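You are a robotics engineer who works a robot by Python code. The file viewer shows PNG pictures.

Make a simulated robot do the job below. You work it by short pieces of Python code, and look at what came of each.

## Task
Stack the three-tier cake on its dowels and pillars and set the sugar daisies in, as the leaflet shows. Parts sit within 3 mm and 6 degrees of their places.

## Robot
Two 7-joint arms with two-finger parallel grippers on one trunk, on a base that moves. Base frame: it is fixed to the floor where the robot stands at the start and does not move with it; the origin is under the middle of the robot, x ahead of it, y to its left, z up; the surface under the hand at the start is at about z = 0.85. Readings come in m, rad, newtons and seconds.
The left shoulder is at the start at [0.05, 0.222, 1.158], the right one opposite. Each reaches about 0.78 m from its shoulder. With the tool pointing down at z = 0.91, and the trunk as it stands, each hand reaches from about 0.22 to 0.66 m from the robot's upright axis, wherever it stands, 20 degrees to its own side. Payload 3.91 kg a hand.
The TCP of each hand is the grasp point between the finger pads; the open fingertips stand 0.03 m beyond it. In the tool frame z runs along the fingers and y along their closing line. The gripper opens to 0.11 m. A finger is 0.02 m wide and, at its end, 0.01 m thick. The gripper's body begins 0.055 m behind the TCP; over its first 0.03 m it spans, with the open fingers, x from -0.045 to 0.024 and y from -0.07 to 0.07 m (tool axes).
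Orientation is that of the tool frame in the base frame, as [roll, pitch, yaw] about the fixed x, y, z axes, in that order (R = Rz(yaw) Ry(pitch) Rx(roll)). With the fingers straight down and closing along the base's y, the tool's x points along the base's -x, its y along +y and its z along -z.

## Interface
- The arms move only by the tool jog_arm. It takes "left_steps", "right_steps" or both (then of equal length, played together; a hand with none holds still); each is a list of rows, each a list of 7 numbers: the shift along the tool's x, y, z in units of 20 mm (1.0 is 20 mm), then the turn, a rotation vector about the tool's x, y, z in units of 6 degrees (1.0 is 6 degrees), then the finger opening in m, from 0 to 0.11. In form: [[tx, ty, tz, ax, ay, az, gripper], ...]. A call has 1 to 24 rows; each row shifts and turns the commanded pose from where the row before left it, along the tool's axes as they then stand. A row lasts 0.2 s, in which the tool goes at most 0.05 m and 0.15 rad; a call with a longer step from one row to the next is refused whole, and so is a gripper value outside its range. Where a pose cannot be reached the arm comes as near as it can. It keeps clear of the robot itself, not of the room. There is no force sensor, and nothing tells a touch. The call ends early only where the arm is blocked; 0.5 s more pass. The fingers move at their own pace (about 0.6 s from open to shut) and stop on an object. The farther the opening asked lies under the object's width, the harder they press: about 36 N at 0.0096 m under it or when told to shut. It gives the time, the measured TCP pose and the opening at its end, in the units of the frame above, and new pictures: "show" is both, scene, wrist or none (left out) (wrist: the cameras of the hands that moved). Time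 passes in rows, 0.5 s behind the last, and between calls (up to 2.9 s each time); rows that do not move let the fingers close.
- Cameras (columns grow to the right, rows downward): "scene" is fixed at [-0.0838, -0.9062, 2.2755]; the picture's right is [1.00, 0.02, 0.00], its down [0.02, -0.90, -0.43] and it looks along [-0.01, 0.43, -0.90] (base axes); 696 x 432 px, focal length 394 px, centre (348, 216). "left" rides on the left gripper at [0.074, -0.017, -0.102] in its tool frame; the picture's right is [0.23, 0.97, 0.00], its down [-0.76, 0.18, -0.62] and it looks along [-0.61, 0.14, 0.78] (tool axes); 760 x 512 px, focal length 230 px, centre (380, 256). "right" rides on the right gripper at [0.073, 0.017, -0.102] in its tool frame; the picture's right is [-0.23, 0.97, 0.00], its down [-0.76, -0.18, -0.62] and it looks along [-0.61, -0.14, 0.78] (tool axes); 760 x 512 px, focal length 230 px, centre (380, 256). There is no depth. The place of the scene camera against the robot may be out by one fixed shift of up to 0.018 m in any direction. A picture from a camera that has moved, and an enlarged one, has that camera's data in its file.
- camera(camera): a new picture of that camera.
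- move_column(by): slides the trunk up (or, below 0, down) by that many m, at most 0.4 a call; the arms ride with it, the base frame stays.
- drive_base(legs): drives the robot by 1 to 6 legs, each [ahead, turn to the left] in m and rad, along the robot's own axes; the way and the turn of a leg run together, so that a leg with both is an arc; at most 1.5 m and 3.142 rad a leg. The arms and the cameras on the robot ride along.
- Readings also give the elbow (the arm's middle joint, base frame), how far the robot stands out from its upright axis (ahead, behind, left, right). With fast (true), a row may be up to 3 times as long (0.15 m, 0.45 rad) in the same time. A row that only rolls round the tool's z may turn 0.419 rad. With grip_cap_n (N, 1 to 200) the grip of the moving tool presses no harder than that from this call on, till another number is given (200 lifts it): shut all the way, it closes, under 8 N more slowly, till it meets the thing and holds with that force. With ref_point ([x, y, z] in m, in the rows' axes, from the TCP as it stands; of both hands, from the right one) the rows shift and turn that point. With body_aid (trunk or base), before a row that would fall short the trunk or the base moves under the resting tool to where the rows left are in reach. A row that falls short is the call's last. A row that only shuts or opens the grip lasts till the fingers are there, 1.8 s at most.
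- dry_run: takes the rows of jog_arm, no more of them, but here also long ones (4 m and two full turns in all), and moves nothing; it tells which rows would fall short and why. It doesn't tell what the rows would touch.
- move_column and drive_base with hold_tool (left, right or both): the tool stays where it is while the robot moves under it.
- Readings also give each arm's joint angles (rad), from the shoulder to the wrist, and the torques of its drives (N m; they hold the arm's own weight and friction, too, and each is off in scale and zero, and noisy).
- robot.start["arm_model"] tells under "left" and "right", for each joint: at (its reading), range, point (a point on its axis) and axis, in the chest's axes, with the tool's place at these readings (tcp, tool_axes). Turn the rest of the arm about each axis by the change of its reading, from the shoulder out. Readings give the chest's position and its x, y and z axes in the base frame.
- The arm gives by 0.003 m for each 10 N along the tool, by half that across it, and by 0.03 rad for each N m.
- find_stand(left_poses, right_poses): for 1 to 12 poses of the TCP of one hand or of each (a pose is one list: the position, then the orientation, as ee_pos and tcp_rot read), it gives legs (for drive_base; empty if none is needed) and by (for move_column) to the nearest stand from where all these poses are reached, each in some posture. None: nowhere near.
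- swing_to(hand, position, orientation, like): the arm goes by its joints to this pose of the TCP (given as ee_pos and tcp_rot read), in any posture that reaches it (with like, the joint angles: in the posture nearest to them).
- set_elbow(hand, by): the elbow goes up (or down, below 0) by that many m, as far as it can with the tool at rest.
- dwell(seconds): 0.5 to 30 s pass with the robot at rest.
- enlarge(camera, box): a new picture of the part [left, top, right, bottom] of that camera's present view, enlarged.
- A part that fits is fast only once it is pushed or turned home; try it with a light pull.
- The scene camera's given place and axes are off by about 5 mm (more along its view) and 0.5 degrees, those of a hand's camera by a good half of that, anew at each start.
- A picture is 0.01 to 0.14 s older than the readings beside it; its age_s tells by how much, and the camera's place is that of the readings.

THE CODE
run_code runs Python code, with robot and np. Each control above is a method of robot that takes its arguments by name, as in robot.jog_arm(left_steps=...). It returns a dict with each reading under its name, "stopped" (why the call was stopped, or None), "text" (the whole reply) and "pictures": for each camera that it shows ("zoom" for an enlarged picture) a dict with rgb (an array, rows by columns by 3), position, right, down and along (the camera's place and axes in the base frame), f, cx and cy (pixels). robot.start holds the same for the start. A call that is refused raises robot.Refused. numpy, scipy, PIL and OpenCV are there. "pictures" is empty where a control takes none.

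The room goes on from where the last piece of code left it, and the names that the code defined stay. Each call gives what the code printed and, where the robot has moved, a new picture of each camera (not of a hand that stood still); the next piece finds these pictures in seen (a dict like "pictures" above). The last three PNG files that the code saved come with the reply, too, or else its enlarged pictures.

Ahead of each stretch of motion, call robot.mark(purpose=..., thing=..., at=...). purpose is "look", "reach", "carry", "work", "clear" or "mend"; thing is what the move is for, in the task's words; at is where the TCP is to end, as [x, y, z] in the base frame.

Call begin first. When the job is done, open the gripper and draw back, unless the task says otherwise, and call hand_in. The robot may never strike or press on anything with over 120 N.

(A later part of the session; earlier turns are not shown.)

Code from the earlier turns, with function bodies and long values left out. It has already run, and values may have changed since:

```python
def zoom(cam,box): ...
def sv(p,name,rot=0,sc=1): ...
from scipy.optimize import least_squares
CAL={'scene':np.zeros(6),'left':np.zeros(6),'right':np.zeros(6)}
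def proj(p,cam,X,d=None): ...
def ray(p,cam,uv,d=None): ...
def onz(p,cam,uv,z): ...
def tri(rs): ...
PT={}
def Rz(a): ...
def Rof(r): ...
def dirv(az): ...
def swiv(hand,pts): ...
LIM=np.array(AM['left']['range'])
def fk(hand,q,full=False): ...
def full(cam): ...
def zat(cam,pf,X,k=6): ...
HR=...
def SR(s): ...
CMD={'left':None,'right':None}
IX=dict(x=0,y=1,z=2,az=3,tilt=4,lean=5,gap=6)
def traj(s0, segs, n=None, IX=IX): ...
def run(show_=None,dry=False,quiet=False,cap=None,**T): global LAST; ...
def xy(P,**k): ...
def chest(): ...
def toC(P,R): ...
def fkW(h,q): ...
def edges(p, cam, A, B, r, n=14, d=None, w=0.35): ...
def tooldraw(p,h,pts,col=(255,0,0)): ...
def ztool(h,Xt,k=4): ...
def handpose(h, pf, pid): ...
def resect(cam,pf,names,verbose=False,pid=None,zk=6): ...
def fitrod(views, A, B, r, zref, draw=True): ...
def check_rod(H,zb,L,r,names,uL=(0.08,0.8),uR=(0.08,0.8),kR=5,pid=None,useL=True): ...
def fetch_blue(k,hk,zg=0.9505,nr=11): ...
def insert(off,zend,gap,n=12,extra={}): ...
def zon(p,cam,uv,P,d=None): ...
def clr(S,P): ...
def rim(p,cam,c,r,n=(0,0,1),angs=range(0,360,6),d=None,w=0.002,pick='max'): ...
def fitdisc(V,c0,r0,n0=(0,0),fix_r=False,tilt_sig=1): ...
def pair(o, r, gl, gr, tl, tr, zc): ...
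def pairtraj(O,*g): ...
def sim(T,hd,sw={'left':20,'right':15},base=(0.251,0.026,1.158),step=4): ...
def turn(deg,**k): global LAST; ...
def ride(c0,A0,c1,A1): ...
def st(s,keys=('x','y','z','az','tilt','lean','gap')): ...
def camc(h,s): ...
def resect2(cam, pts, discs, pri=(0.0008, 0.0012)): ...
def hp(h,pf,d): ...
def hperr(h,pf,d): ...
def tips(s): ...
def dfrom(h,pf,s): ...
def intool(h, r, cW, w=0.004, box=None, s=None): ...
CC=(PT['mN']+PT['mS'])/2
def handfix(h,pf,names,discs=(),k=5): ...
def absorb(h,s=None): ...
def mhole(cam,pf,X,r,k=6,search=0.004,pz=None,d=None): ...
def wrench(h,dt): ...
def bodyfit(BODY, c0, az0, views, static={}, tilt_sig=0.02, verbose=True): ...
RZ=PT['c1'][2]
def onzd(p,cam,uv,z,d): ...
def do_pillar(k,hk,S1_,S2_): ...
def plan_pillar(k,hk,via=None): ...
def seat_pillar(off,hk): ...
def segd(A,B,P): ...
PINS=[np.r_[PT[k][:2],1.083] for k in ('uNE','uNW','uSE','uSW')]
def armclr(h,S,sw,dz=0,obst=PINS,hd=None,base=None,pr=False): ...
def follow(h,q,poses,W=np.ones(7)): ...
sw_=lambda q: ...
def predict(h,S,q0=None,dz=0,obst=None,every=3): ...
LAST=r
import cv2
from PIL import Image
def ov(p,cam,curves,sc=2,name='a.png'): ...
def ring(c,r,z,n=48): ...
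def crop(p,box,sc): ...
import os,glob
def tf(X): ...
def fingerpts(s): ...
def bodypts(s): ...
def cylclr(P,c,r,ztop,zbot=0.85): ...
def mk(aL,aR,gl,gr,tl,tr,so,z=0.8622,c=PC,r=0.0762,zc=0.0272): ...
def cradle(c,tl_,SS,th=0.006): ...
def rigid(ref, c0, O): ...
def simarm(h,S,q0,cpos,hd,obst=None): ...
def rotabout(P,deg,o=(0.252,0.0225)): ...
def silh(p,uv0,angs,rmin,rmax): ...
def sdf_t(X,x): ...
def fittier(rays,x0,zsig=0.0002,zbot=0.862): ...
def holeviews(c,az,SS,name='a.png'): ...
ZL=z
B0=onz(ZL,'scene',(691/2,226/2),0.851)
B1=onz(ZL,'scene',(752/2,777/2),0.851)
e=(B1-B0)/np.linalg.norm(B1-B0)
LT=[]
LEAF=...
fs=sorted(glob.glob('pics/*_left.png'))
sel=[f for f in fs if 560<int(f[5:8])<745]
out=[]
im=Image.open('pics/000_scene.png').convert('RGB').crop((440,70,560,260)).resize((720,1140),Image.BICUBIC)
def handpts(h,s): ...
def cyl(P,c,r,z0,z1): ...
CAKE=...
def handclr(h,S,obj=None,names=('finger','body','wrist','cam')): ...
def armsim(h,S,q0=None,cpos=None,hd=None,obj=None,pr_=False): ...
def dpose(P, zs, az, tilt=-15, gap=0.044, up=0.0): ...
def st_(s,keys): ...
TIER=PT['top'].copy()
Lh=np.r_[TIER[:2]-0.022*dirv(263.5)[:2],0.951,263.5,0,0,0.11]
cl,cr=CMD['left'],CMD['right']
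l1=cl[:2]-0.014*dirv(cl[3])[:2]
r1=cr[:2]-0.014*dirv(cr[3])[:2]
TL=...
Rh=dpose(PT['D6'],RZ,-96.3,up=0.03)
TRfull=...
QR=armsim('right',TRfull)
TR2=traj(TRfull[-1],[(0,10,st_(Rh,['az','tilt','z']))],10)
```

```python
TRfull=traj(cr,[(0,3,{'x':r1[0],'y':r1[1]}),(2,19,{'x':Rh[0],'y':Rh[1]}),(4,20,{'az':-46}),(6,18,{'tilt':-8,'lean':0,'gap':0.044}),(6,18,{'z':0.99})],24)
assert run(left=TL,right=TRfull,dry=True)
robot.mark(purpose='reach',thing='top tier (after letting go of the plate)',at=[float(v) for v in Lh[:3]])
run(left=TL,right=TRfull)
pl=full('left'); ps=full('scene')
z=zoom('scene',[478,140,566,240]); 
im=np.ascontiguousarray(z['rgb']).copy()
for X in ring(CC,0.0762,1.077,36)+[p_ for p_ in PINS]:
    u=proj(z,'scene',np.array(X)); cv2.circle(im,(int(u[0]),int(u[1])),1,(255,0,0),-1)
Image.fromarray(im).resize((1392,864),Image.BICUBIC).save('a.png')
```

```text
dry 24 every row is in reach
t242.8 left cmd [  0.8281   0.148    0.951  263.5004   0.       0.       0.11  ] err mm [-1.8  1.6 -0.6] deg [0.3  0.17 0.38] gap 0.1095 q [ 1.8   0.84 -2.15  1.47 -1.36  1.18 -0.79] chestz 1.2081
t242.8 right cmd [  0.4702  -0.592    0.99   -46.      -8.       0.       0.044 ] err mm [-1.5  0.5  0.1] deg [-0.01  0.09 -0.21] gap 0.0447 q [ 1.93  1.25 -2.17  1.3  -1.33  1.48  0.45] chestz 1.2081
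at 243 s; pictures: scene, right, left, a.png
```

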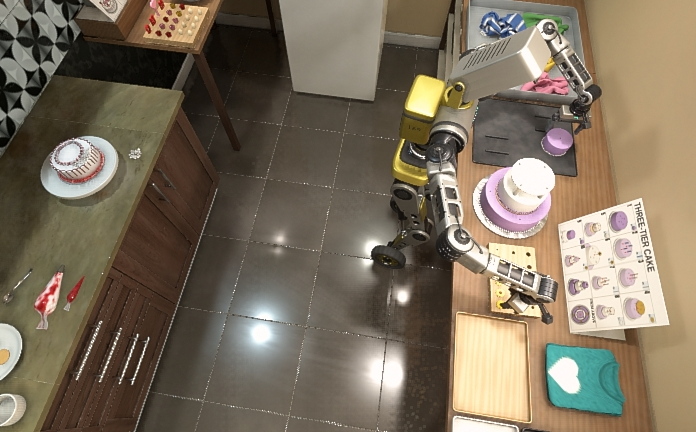

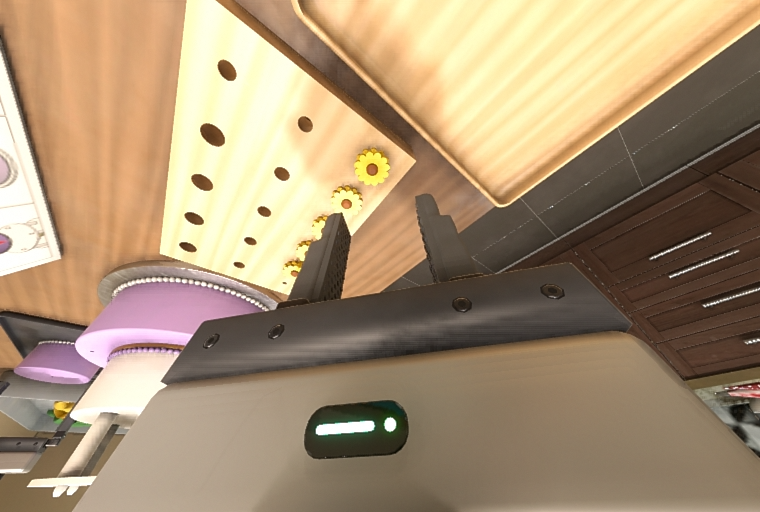

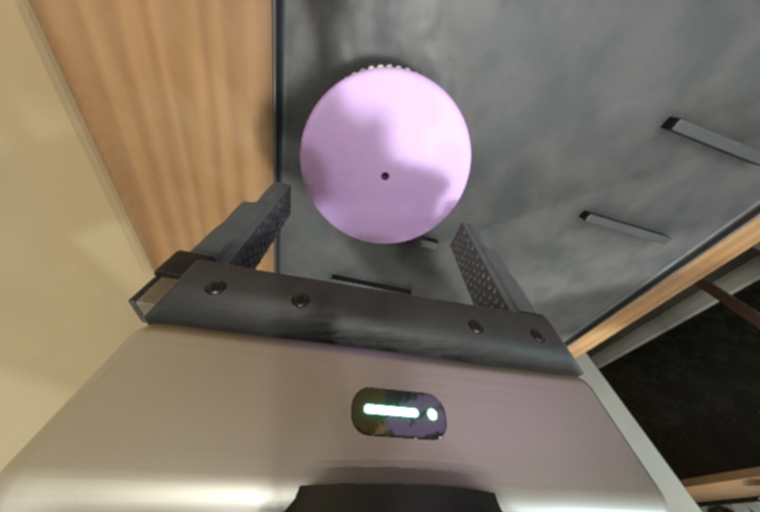

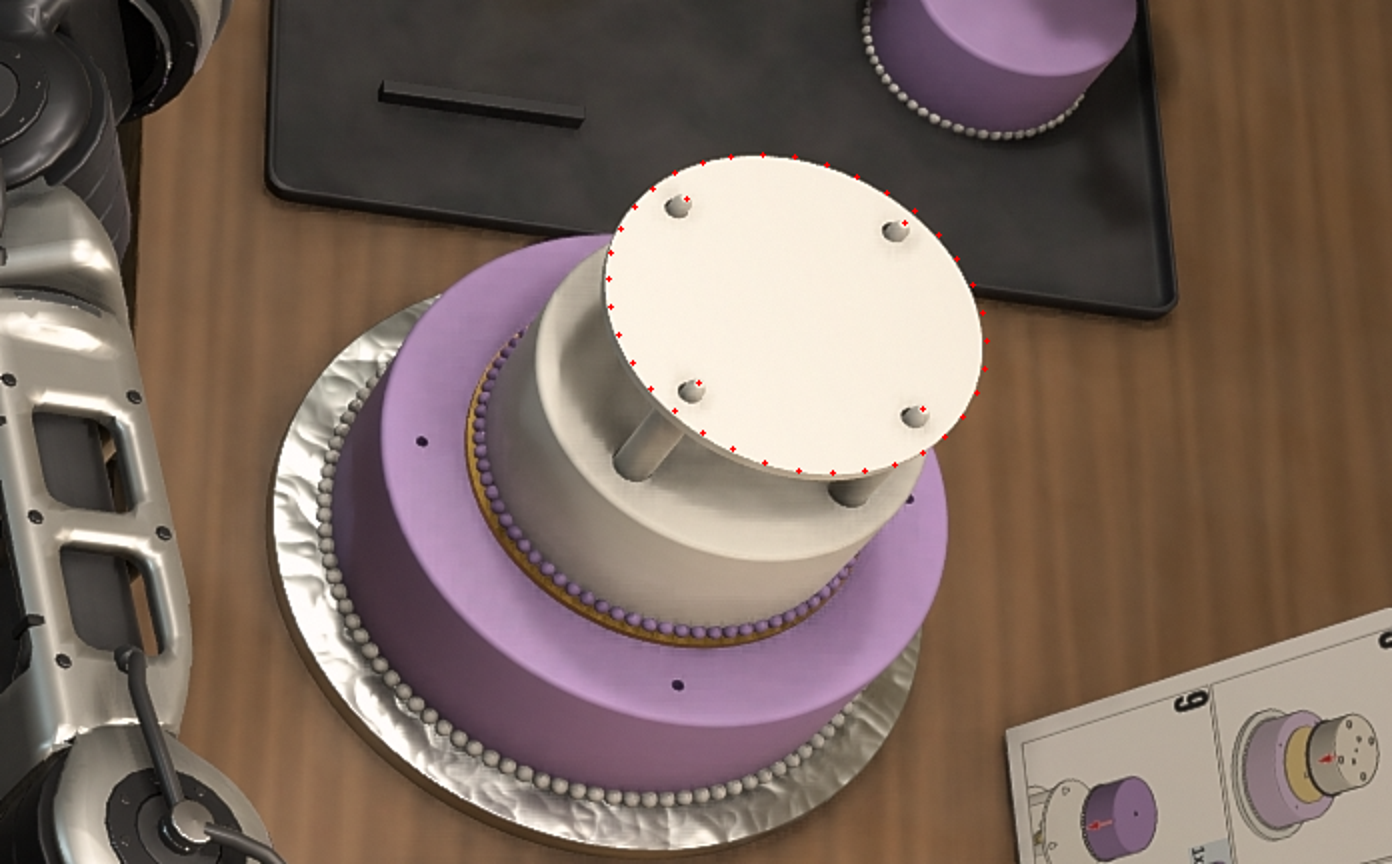

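```python
zt=zoom('left',[230,45,540,254]); 
def tierfit(z,cam,c0,zsig=0.003,R0=0.0538,Rsig=0.0001,d=None,angs=np.arange(0,360,3)):
    uc=proj(z,cam,c0,d); rr=np.linalg.norm(proj(z,cam,c0+0.054*dirv(0),d)-uc)
    U=silh(z,uc,angs,0.55*rr,1.7*rr); rays=[ray(z,cam,u,d) for u in U]
    O=np.array([o for o,v in rays]); D=np.array([v for o,v in rays])
    zs=np.linspace(c0[2]-0.046,c0[2]+0.005,400); X=O[:,None]+D[:,None]*((zs[None]-O[:,2:3])/D[:,2:3])[...,None]
    f=lambda x:np.r_[sdf_t(X,x).min(1)/0.0001,(x[4]-c0[2])/zsig,(x[2]-R0)/Rsig,(x[3]-0.0025)/0.0003]
    s=least_squares(f,np.r_[c0[:2],R0,0.0025,c0[2]],x_scale=0.001,loss='cauchy',f_scale=2); sd=np.sqrt(np.diag(np.linalg.pinv(s.jac.T@s.jac)))
    print('tier',np.round(s.x,5),'+-',np.round(sd*1e3,2),'n',len(O),'inl',(np.abs(s.fun[:-3])<2).sum())
    return s.x,U,s.fun[:-3]
x,U,e=tierfit(zt,'left',TIER)
sL=hp('left',zt,CAL['left']); print('hand',sL, 'tier in tool mm',SR(sL).T@(np.r_[x[:2],x[4]]-sL[:3])*1e3)
p_,uv,Xc,rr,ee=mhole('left',pl,np.r_[x[:2],x[4]],0.0026); print('hole',Xc,rr,SR(sL).T@(Xc-sL[:3])*1e3)
im=np.ascontiguousarray(zt['rgb']).copy()
for u,e_ in zip(U,e): cv2.circle(im,(int(u[0]),int(u[1])),1,(0,255,0) if abs(e_)<2 else (255,0,0),-1)
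R_=SR(sL)
for sg in (1,-1):
    for xx in (-0.01,0.01):
        for zz in np.linspace(0,0.03,7):
            u=proj(zt,'left',sL[:3]+R_@np.array([xx,sg*0.055,zz])); cv2.circle(im,(int(u[0]),int(u[1])),1,(255,255,0),-1)
Image.fromarray(im).resize((1520,1024),Image.BICUBIC).save('a.png')
```

```text
tier [0.8253 0.1268 0.0538 0.0028 0.9088] +- [0.02 0.09 0.1  0.36 0.37] n 120 inl 111
hand [  0.8269   0.1503   0.9518 263.927    0.1883   0.3693   0.11  ] tier in tool mm [23.4325 -0.5834 43.1722]
hole [0.8253 0.1268 0.9088] 0.002719468730730965 [23.4178 -0.5712 43.1721]
at 243 s; pictures: a.png
```

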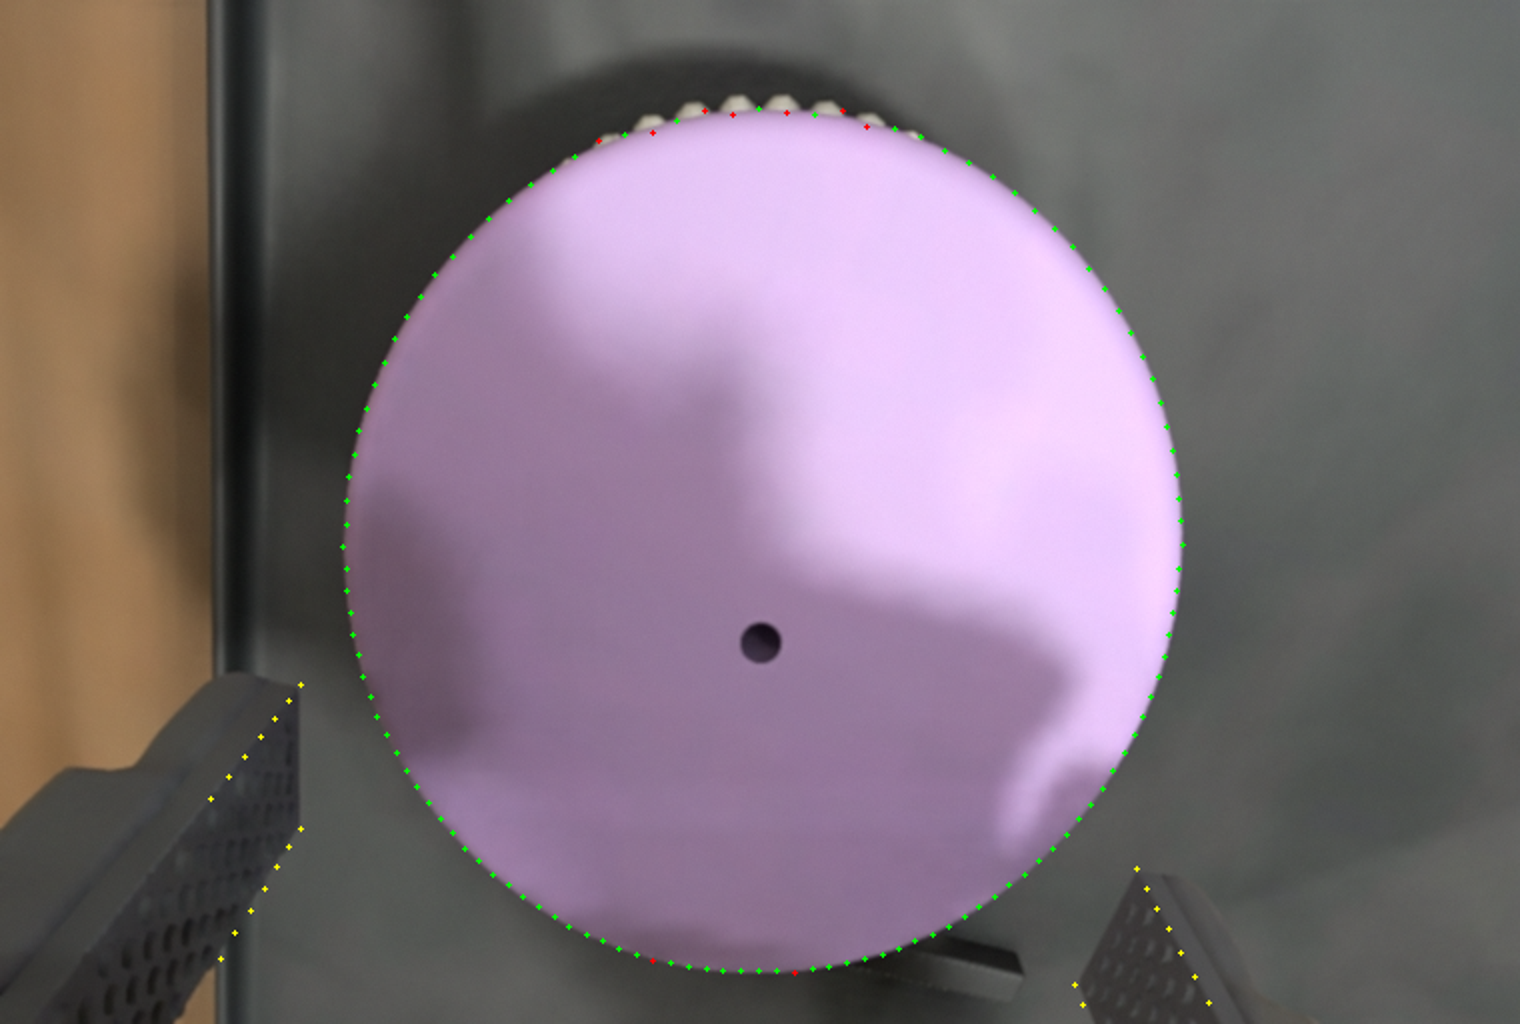

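```python
cl=CMD['left']; dv=np.r_[x[:2],x[4]]-sL[:3]
Lg=cl.copy(); Lg[:3]+=dv+[0,0,-0.003]; Lg[5]=-0.3; Lg[4]=-0.15
lat=dv[:2]-(dv[:2]@dirv(sL[3])[:2])*dirv(sL[3])[:2]; print('lateral mm',lat*1e3,Lg)
TL=traj(cl,[(0,2,{'x':cl[0]+lat[0],'y':cl[1]+lat[1],'lean':Lg[5],'tilt':Lg[4]}),(0,8,{'z':Lg[2]}),(4,6,{'x':Lg[0],'y':Lg[1]}),(11,1,{'gap':0.1025})],13)
Rh=dpose(PT['D6'],RZ,-96.3,up=0.022); Rh[0]+=0.0015
TR2=traj(CMD['right'],[(0,10,st_(Rh,['x','y','az','tilt'])),(0,12,{'z':Rh[2]})],13)
robot.mark(purpose='reach',thing='top tier',at=[float(v) for v in Lg[:3]])
run(left=TL,right=TR2)
pl=full('left'); pr=full('right')
zt=zoom('left',[190,30,600,306]); 
x,U,e=tierfit(zt,'left',np.r_[x[:2],0.9085]); sL=hp('left',zt,CAL['left']); print('hand',sL, 'tier in tool mm',SR(sL).T@(np.r_[x[:2],x[4]]-sL[:3])*1e3)
sv(zt,'a.png'); zr=ztool('right',[0,0,0.04],4); sv(zr,'b.png')
```

```text
lateral mm [ 0.8568 -0.0912] [  0.8265   0.1244   0.9049 263.5004  -0.15    -0.3      0.11  ]
t245.9 left cmd [  0.8265   0.1244   0.9049 263.5004  -0.15    -0.3      0.1025] err mm [-0.5 -0.   1.2] deg [ 0.3  -0.08  0.04] gap 0.1076 q [ 1.68  0.74 -2.14  1.39 -1.38  1.11 -0.76] chestz 1.2081
t245.9 right cmd [  0.4717  -0.592    0.9362 -96.3    -15.       0.       0.044 ] err mm [-1.5 -0.7 -0.3] deg [ 0.1   0.27 -0.15] gap 0.0447 q [ 1.74  1.24 -2.15  1.17 -1.1   1.32  1.13] chestz 1.2081
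tier [0.8257 0.1251 0.0532 0.0031 0.9101] +- [0.03 0.18 0.15 0.54 0.35] n 89 inl 70
hand [  0.8257   0.1258   0.9066 263.8705  -0.296   -0.2718   0.1025] tier in tool mm [ 0.6258 -0.0341 -3.5824]
at 246 s; pictures: scene, right, left, a.png, b.png
```

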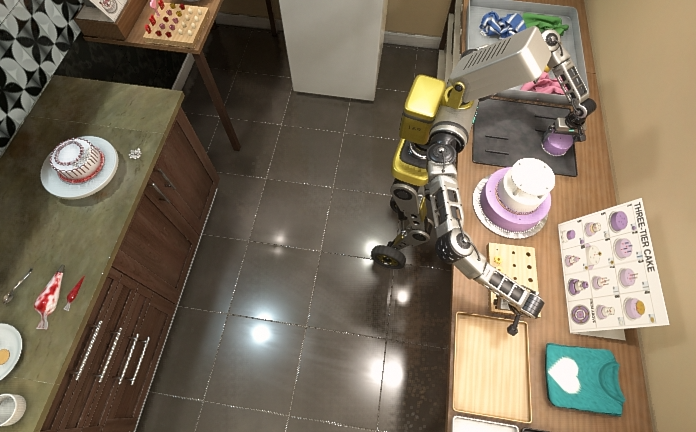

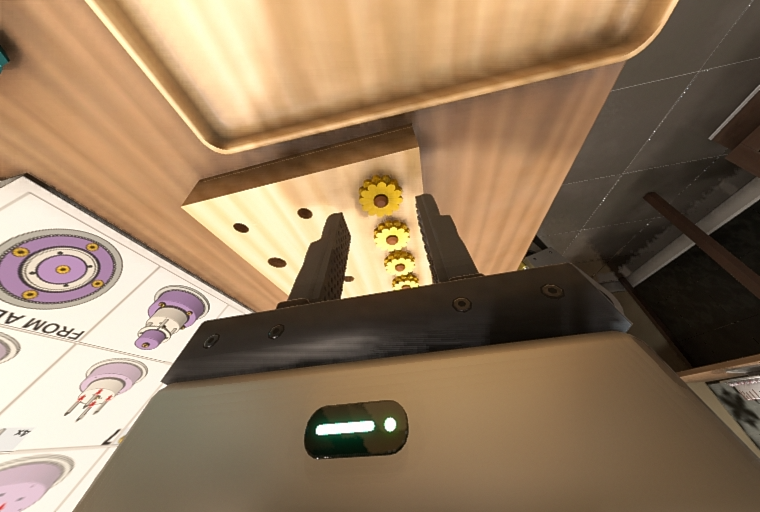

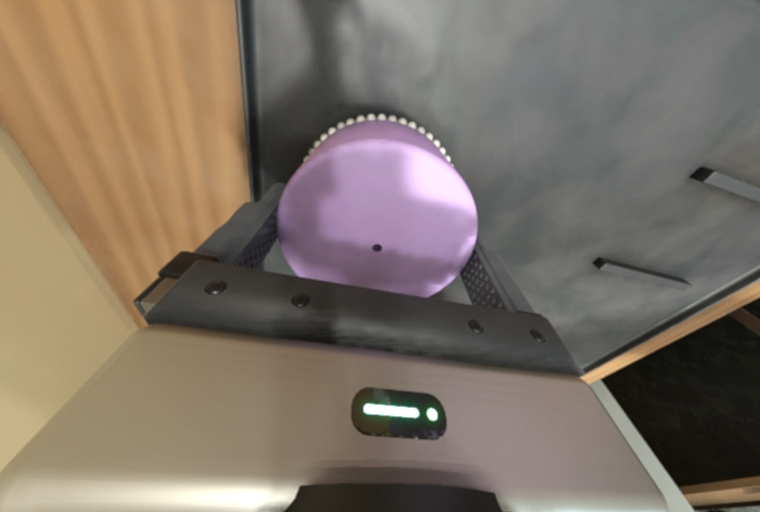

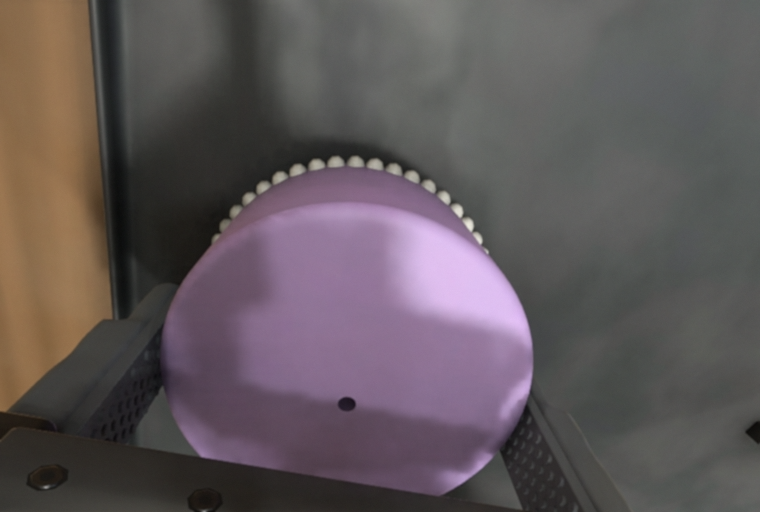

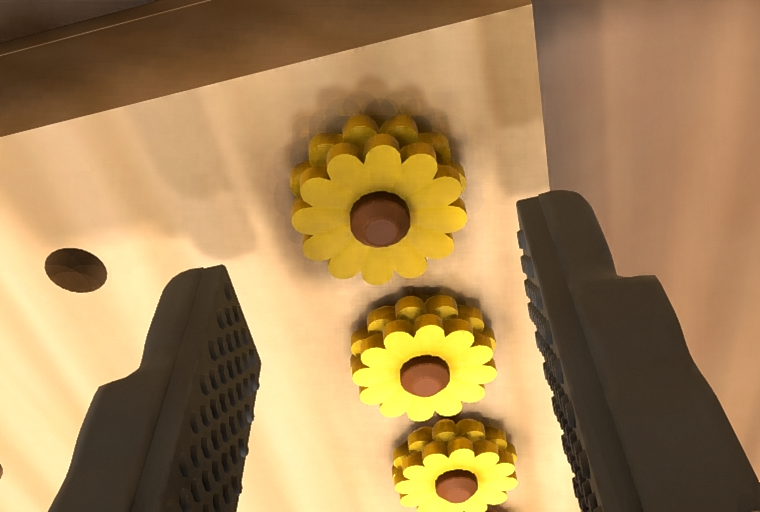

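```python
def daisyfit(cam,pf,P,zs,k=6,d=None,p=None):
    X=np.r_[P[:2],zs+0.0125]; p=p or zat(cam,pf,X,k); g=p['rgb'].astype('f4')
    res=0.0001; ax=np.arange(-120,121)*res; GX,GY=np.meshgrid(ax,ax)
    uv=proj(p,cam,np.c_[X[0]+GX.ravel(),X[1]+GY.ravel(),np.full(GX.size,X[2])],d)-0.5
    G=cv2.remap(g,uv[:,0].reshape(GX.shape).astype('f4'),uv[:,1].reshape(GX.shape).astype('f4'),cv2.INTER_LINEAR,borderMode=cv2.BORDER_REPLICATE)
    m=((G[...,1]<0.72*G[...,0])&(G[...,2]>0.2*G[...,0])&(G[...,0]>20)).astype('u1'); m=cv2.morphologyEx(m,cv2.MORPH_CLOSE,np.ones((7,7),'u1')); m=cv2.morphologyEx(m,cv2.MORPH_OPEN,np.ones((15,15),'u1'))
    n,lab,stt,cen=cv2.connectedComponentsWithStats(m); i=1+np.argmin(np.linalg.norm(cen[1:]-120,axis=1))
    return np.r_[X[:2]+(cen[i]-120)*res,X[2]],np.sqrt(stt[i,4]/np.pi)*res,p
Dm,rr,p_=daisyfit('right',pr,PT['D6'],RZ); sR=hp('right',p_,CAL['right']); print(Dm,rr,'rec',PT['D6'],'hand',sR)
cr=CMD['right']; Rg=dpose(Dm,RZ,-96.3); Rg[:3]-=(sR-cr)[:3]; print(Rg-cr)
TIN=SR(sL).T@(np.r_[x[:2],x[4]]-sL[:3])
cl=CMD['left']
TL=traj(cl,[(0,17,{'z':1.16}),(4,19,{'x':CC[0]+0.0005,'y':CC[1]}),(18,6,{'z':1.146})],24)
TR=traj(cr,[(0,2,st_(Rg,['x','y'])),(0,5,{'z':Rg[2]}),(6,1,{'gap':0.024}),(9,7,{'z':Rg[2]+0.04})],24)
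def tierpts(s): return np.array(ring(s,0.058,s[2]-0.053,24))
print('tier vs cake',min(min(cyl(tierpts(s),*o) for o in CAKE.values()) for s in TL))
handclr('left',TL[::2]); armsim('left',TL)
assert run(left=TL,right=TR,dry=True) and np.abs((Rg-cr)[:2]).max()<0.003
robot.mark(purpose='carry',thing='top tier',at=[float(CC[0]),float(CC[1]),1.129])
run(left=TL,right=TR)
pl=full('left'); pr=full('right')
zt=zoom('left',[190,30,600,306]); sv(zt,'a.png'); sv(ztool('right',[0,0,0.04],4),'b.png'); zs_=zoom('scene',[485,120,600,210]); sv(zs_,'c.png')
```

```text
[ 0.4711 -0.5841  0.8931] 0.0047237191937586345 rec [ 0.4709 -0.585   0.8927] hand [  0.4706  -0.5918   0.9371 -96.2003 -14.7368   0.0255   0.044 ]
[-0.0002  0.0007 -0.0229  0.      0.      0.      0.    ]
tier vs cake 0.010817862169138444
   left {'finger': (0.0396, 'plate', 11.0), 'body': (0.1188, 'pin0', 11.0), 'wrist': (0.1792, 'pin2', 11.0), 'cam': (0.1508, 'pin2', 11.0), 'leaf': (0.275, 'body', 8.5)}
   l axis clr 0.259(row 22.5) sw 25->31 margin 0.41(j2 row 22.5) maxdq 0.07 q [ 2.14  0.01 -1.81  1.47 -0.97  1.43  0.01] elbow [0.61 0.12 1.36]
dry 24 every row is in reach
t250.9 left cmd [  0.584   -0.1699   1.146  263.5004  -0.15    -0.3      0.1025] err mm [ 0.1 -1.1  0.8] deg [ 0.3  -0.08  0.04] gap 0.1076 q [ 2.14  0.   -1.8   1.47 -0.97  1.44  0.02] chestz 1.2081
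t250.9 right cmd [  0.4714  -0.5913   0.9533 -96.3    -15.       0.       0.024 ] err mm [-1.1  0.8  1.5] deg [ 0.1   0.27 -0.15] gap 0.0278 q [ 1.78  1.26 -2.12  1.19 -1.13  1.37  1.15] chestz 1.2081
at 251 s; pictures: scene, right, left, a.png, b.png, c.png
```

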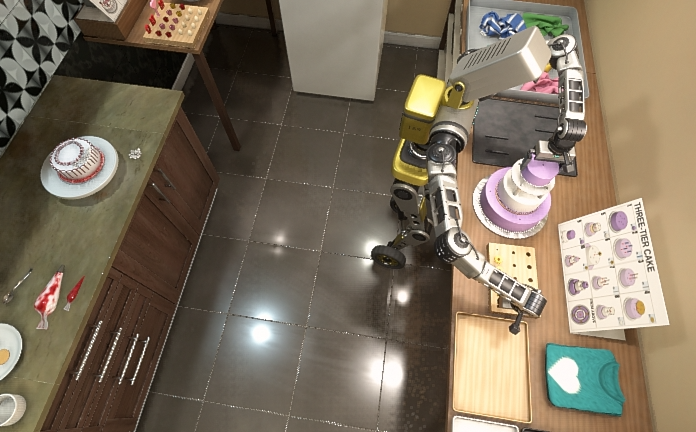

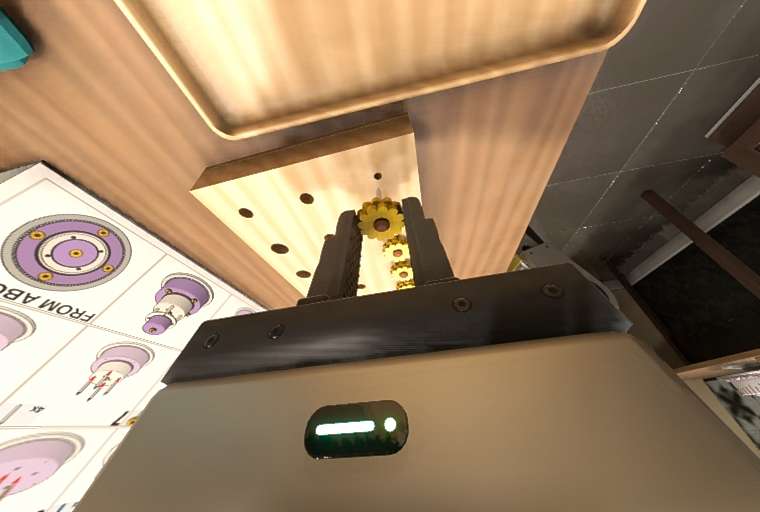

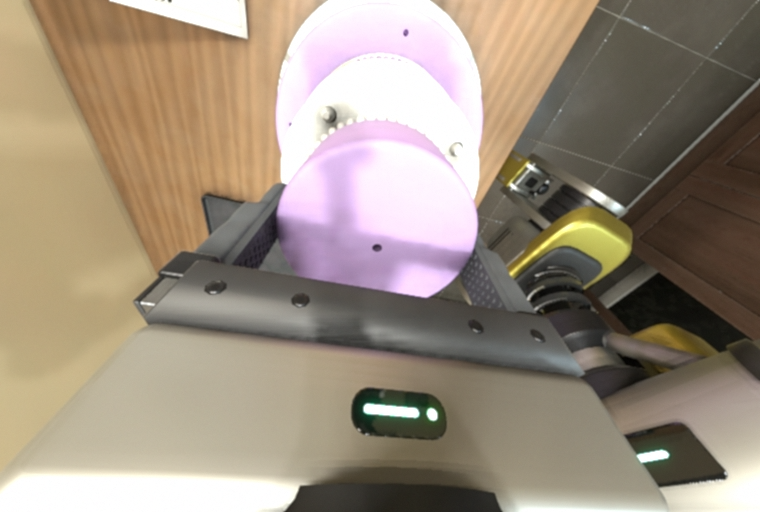

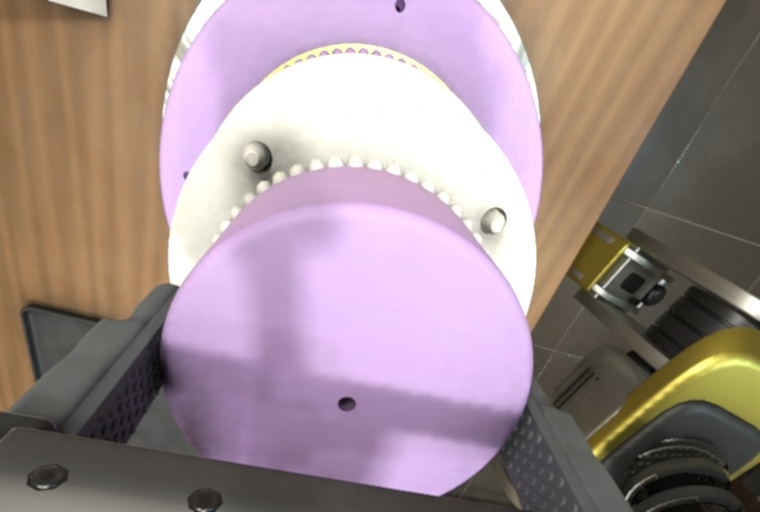

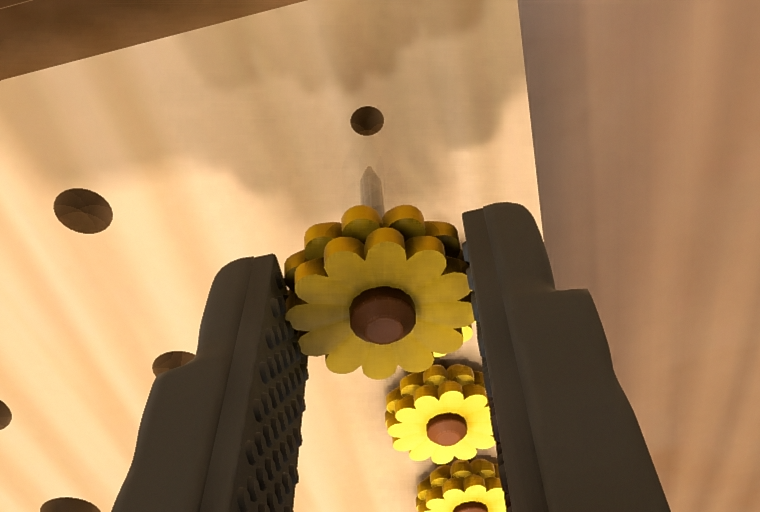

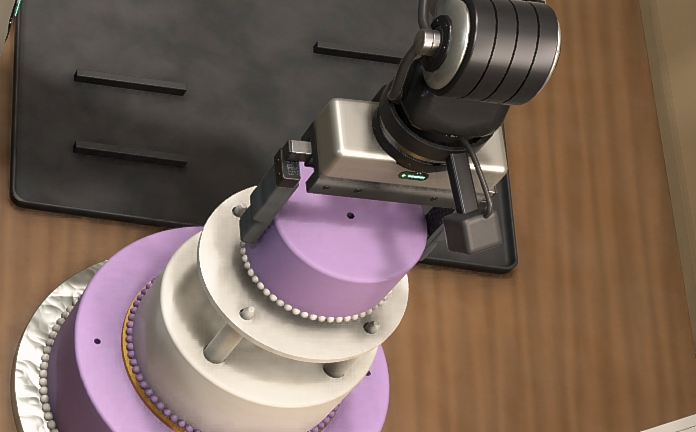

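```python
for k,a in (('pNE',38.35),('pNW',128.35),('pSW',218.35),('pSE',308.35)):
    PT[k]=np.r_[CC[:2]+0.063*dirv(a)[:2],1.077]; HR[k]=0.0048
# plate centre from the scene camera
dS=resect('scene',ps,['hS','hW'],True); ps=full('scene'); zp=zat('scene',ps,np.r_[CC[:2],1.077],9)
V=[ray(zp,'scene',u,dS) for u in rim(zp,'scene',np.r_[CC[:2],1.077],0.0762,angs=np.r_[np.arange(100,140,4),np.arange(300,345,4)],d=dS,w=0.002)]
print('scene plate r',np.round([np.linalg.norm((o+v*(1.077-o[2])/v[2])[:2]-CC[:2])*1e3 for o,v in V],1))
pts=[]
for nm in ('hS','pSE','pSW'):
    p_,uv,Xc,rr,e=mhole('left',pl,PT[nm],HR[nm],k=6,search=0.003); print(nm,(Xc-PT[nm])*1e3,rr,e); pts.append((p_,PT[nm],uv))
U=rim(zt,'left',np.r_[CC[:2],1.077],0.0762,angs=np.r_[np.arange(165,232,3),np.arange(295,360,3)],w=0.003)
def res(x):
    d=CAL['left']+x; r=[(proj(p,'left',X,d)-uv)/0.7 for p,X,uv in pts]
    rr=[(np.linalg.norm(onzd(zt,'left',u,1.077,d)[:2]-CC[:2])-0.0762)/0.0002 for u in U]
    return np.r_[np.ravel(r),rr,x/np.array([.0008]*3+[.0012]*3)]
s=least_squares(res,np.zeros(6),x_scale=0.001,loss='soft_l1',f_scale=1); dL=CAL['left']+s.x; print(s.x*1e3,np.round(s.fun,1))
sL=hperr('left',pl,dL)
p_,uv,Xc,rr,e=mhole('left',pl,sL[:3]+[0,0,0.0031],0.0026,d=dL); print('top hole (left)',Xc,rr)
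p2_,uv2,Xc2,rr,e=mhole('scene',ps,Xc,0.0026,d=dS); print('top hole (scene)',Xc2,rr,e)
print('tri',tri([ray(p_,'left',uv,dL),ray(p2_,'scene',uv2,dS)]))
sv(zp,'a.png')
```

```text
scene ['hS', 'hW'] d [-0.0103  0.0055  0.0072 -0.0028 -0.0085  0.0037] rms 0.11
scene plate r [76.  75.8 76.  76.  76.3 76.4 76.5 76.7 75.9 76.2 75.8 75.6 75.5 75.3 75.2 75.1 74.8 74.7 74.8 74.6]
hS [-0.3106  1.8767  0.    ] 0.0027259363570549307 2.6454018894897773e-05
pSE [-0.9929  2.2962  0.    ] 0.004789701553276818 0.00037814081042833285
pSW [-0.2466  1.7694  0.    ] 0.004889910955228942 9.403297417902301e-05
[-0.5068 -1.413  -2.5478 -2.358  -1.7797  3.208 ] [ 0.4  0.9 -0.4 -2.2  1.8  0.   5.4  0.4  0.3  0.4  0.4  0.1 -0.4  0.2 -0.2 -0.5 -0.6  8.8 17.6 -0.5 -0.6 -0.8 -0.9 -1.  23.9 18.7 15.4 12.4  9.7  6.1  2.5
 -1.  -1.5 -1.3 -1.4 -1.6 -1.4 -1.6 23.9 16.3  6.9 -0.9 -0.6 -0.8 -1.1 -0.4 -0.6 -1.8 -3.2 -2.  -1.5  2.7]
left true-cmd [ 1.41 -0.63  1.42  0.24 -0.18 -0.04]
top hole (left) [ 0.5853 -0.1709  1.1505] 0.002705515712467456
top hole (scene) [ 0.583  -0.1716  1.1505] 0.0025930095602287218 6.73392087688204e-05
tri [ 0.5851 -0.169   1.1473]
at 251 s; pictures: a.png
```

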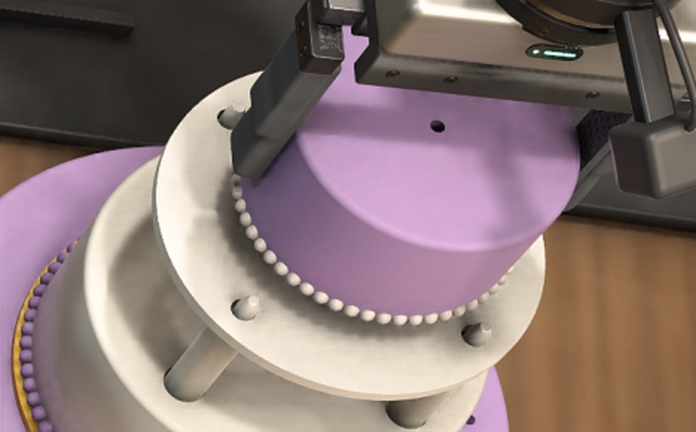

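```python
d0=CAL['left']+np.array([-0.0005,-0.0015,-0.001,0,0,0])
zz=zoom('left',[260,20,500,182])
U=rim(zz,'left',np.r_[CC[:2],1.077],0.0762,angs=np.r_[np.arange(165,235,2),np.arange(290,360,2)],w=0.0016,d=dL)
def res(x):
    d=CAL['left']+x[:6]; Pc=np.r_[CC[:2]+x[9:11],1.077]; T_=x[6:9]; s_=hp('left',pl,d)
    r=[(proj(pts[0][0],'left',PT['hS'],d)-pts[0][2])/0.7]
    r+=[(proj(p,'left',X+np.r_[x[9:11],0],d)-uv)/1.5 for p,X,uv in pts[1:]]
    r+=[(proj(p_,'left',T_,d)-uv)/0.7,(proj(p2_,'scene',T_,dS)-uv2)/0.3]
    rr=[(np.linalg.norm(onzd(zz,'left',u,1.077,d)[:2]-Pc[:2])-0.0762)/0.0004 for u in U]
    return np.r_[np.ravel(r),rr,x[:6]/np.array([.001]*3+[.0012]*3),(T_[2]-s_[2]-0.0031)/0.0004,x[9:11]/0.0005]
s=least_squares(res,np.r_[np.zeros(6),Xc,0,0],x_scale=0.001,loss='cauchy',f_scale=2); sd=np.sqrt(np.diag(np.linalg.inv(s.jac.T@s.jac)))
print(np.round(s.x[:6]*1e3,2),'top',s.x[6:9],'+-',sd[6:9]*1e3,'plate off',s.x[9:11]*1e3); print(np.round(s.fun,1))
dL=CAL['left']+s.x[:6]; sL=hperr('left',pl,dL); TOPM=s.x[6:9]; POFF=s.x[9:11]
im=np.ascontiguousarray(zz['rgb']).copy()
for u in U: cv2.circle(im,(int(u[0]),int(u[1])),1,(255,0,0),-1)
for X in ring(CC[:2]+POFF,0.0762,1.077,40):
    u=proj(zz,'left',np.array(X),dL); cv2.circle(im,(int(u[0]),int(u[1])),1,(0,160,0),-1)
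Image.fromarray(im).resize((1520,1024),Image.BICUBIC).save('a.png')
```

```text
[ 0.08 -0.59 -2.41 -0.51 -1.47  0.32] top [ 0.5846 -0.1703  1.1505] +- [0.3136 0.4618 0.5545] plate off [-0.5441  0.5437]
[-0.2  0.2  1.  -0.5  0.4  1.6  0.2 -0.2  8.  -6.2 -0.1  0.  -0.2 -0.1 -0.1 -0.  -0.1 -0.  -0.1  2.8 -0.   0.  -0.1 -0.  -0.2 -0.1 -0.2 -0.1 -0.2 -0.2  4.2
  3.2  1.9  0.6 -0.6 -0.5 -0.5 -0.3 -0.5 -0.5 -0.3 -0.5 -0.5 -0.5 -0.5 -0.6 -0.5  3.5 -0.1 -0.4 -0.3 -0.3 -0.3 -0.2 -0.2 -0.3  0.1 -0.6 -2.4 -0.4 -1.2  0.3
 -0.7 -1.1  1.1]
left true-cmd [ 0.74 -0.17  1.7   0.38 -0.09  0.07]
at 251 s; pictures: a.png
```

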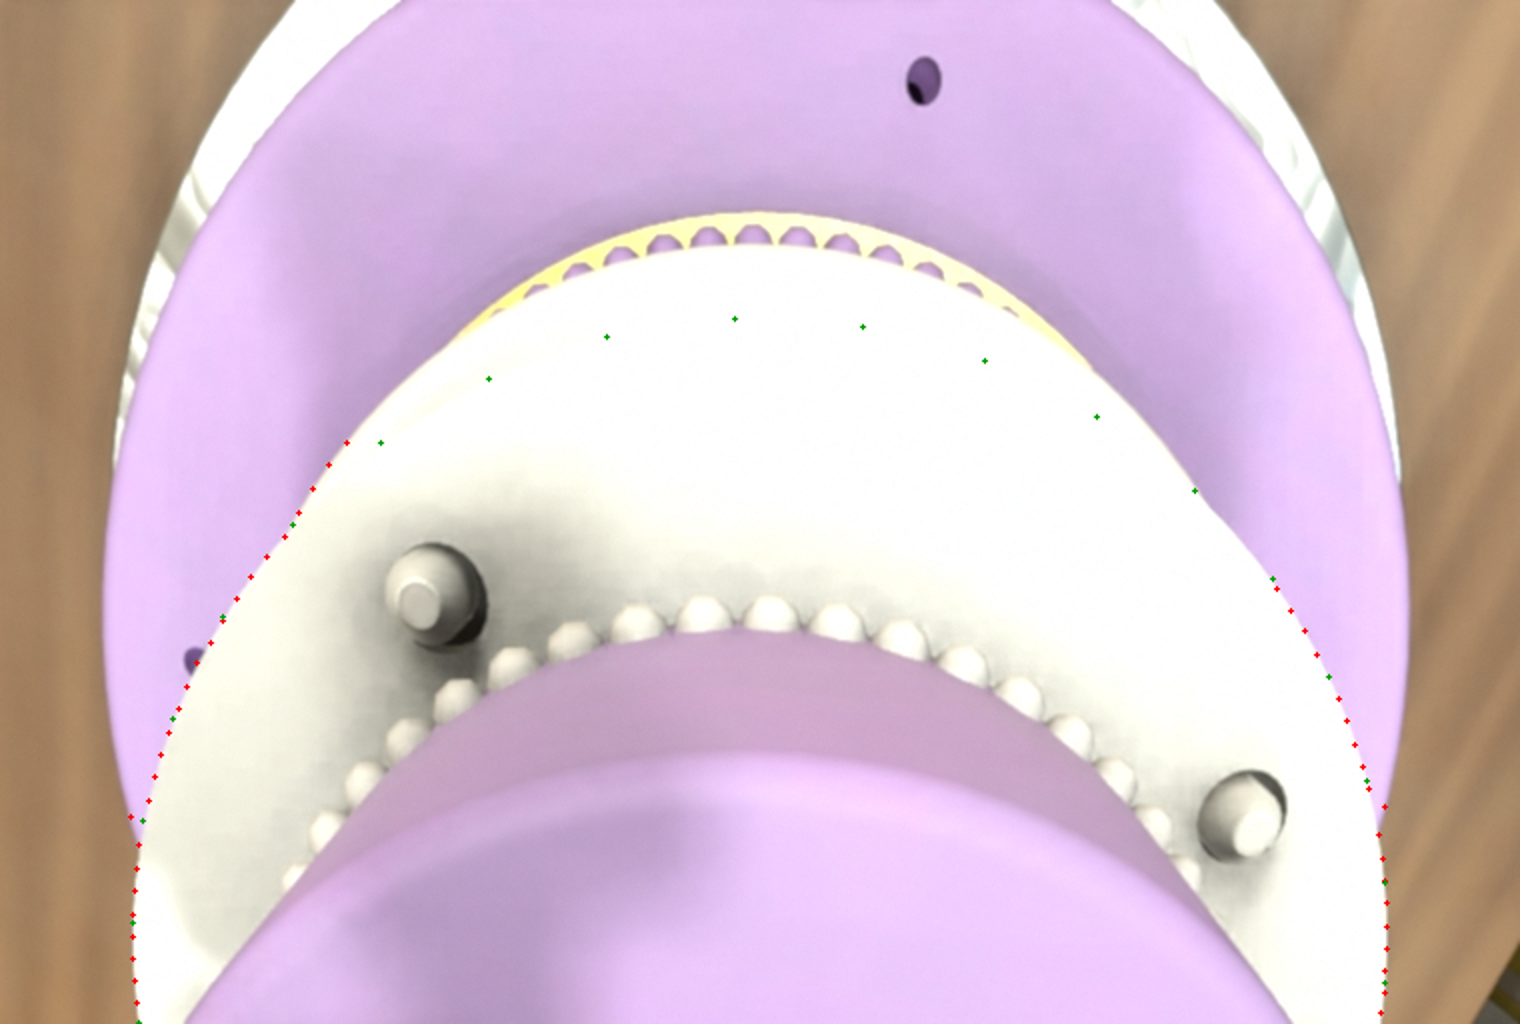

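```python
cl=CMD['left']
TL=traj(cl,[(0,2,{'x':cl[0]-0.0011,'y':cl[1]+0.0005}),(0,8,{'z':cl[2]-0.0192})],8)
robot.mark(purpose='carry',thing='top tier',at=[float(v) for v in TL[-1][:3]])
run(left=TL)
pl=full('left'); ps=full('scene')
p2_,uv2,Xc2,rr,e=mhole('scene',ps,np.r_[CC[:2],1.1316],0.0026,d=dS); print('top hole (scene)',Xc2,rr,e)
zz=zoom('left',[260,20,500,182]); zp=zat('scene',ps,np.r_[CC[:2],1.09],9)
sv(zz,'a.png',0,2); sv(zp,'b.png',0,2)
```

```text
t252.6 left cmd [  0.5829  -0.1694   1.1268 263.5004  -0.15    -0.3      0.1025] err mm [-0.5  0.6  1.3] deg [ 0.3  -0.08  0.04] gap 0.1076 q [ 2.12  0.01 -1.82  1.5  -1.    1.4   0.04] chestz 1.2082
top hole (scene) [ 0.5826 -0.1696  1.1316] 0.00263828263262114 6.945081067409381e-05
at 253 s; pictures: scene, left, a.png, b.png
```

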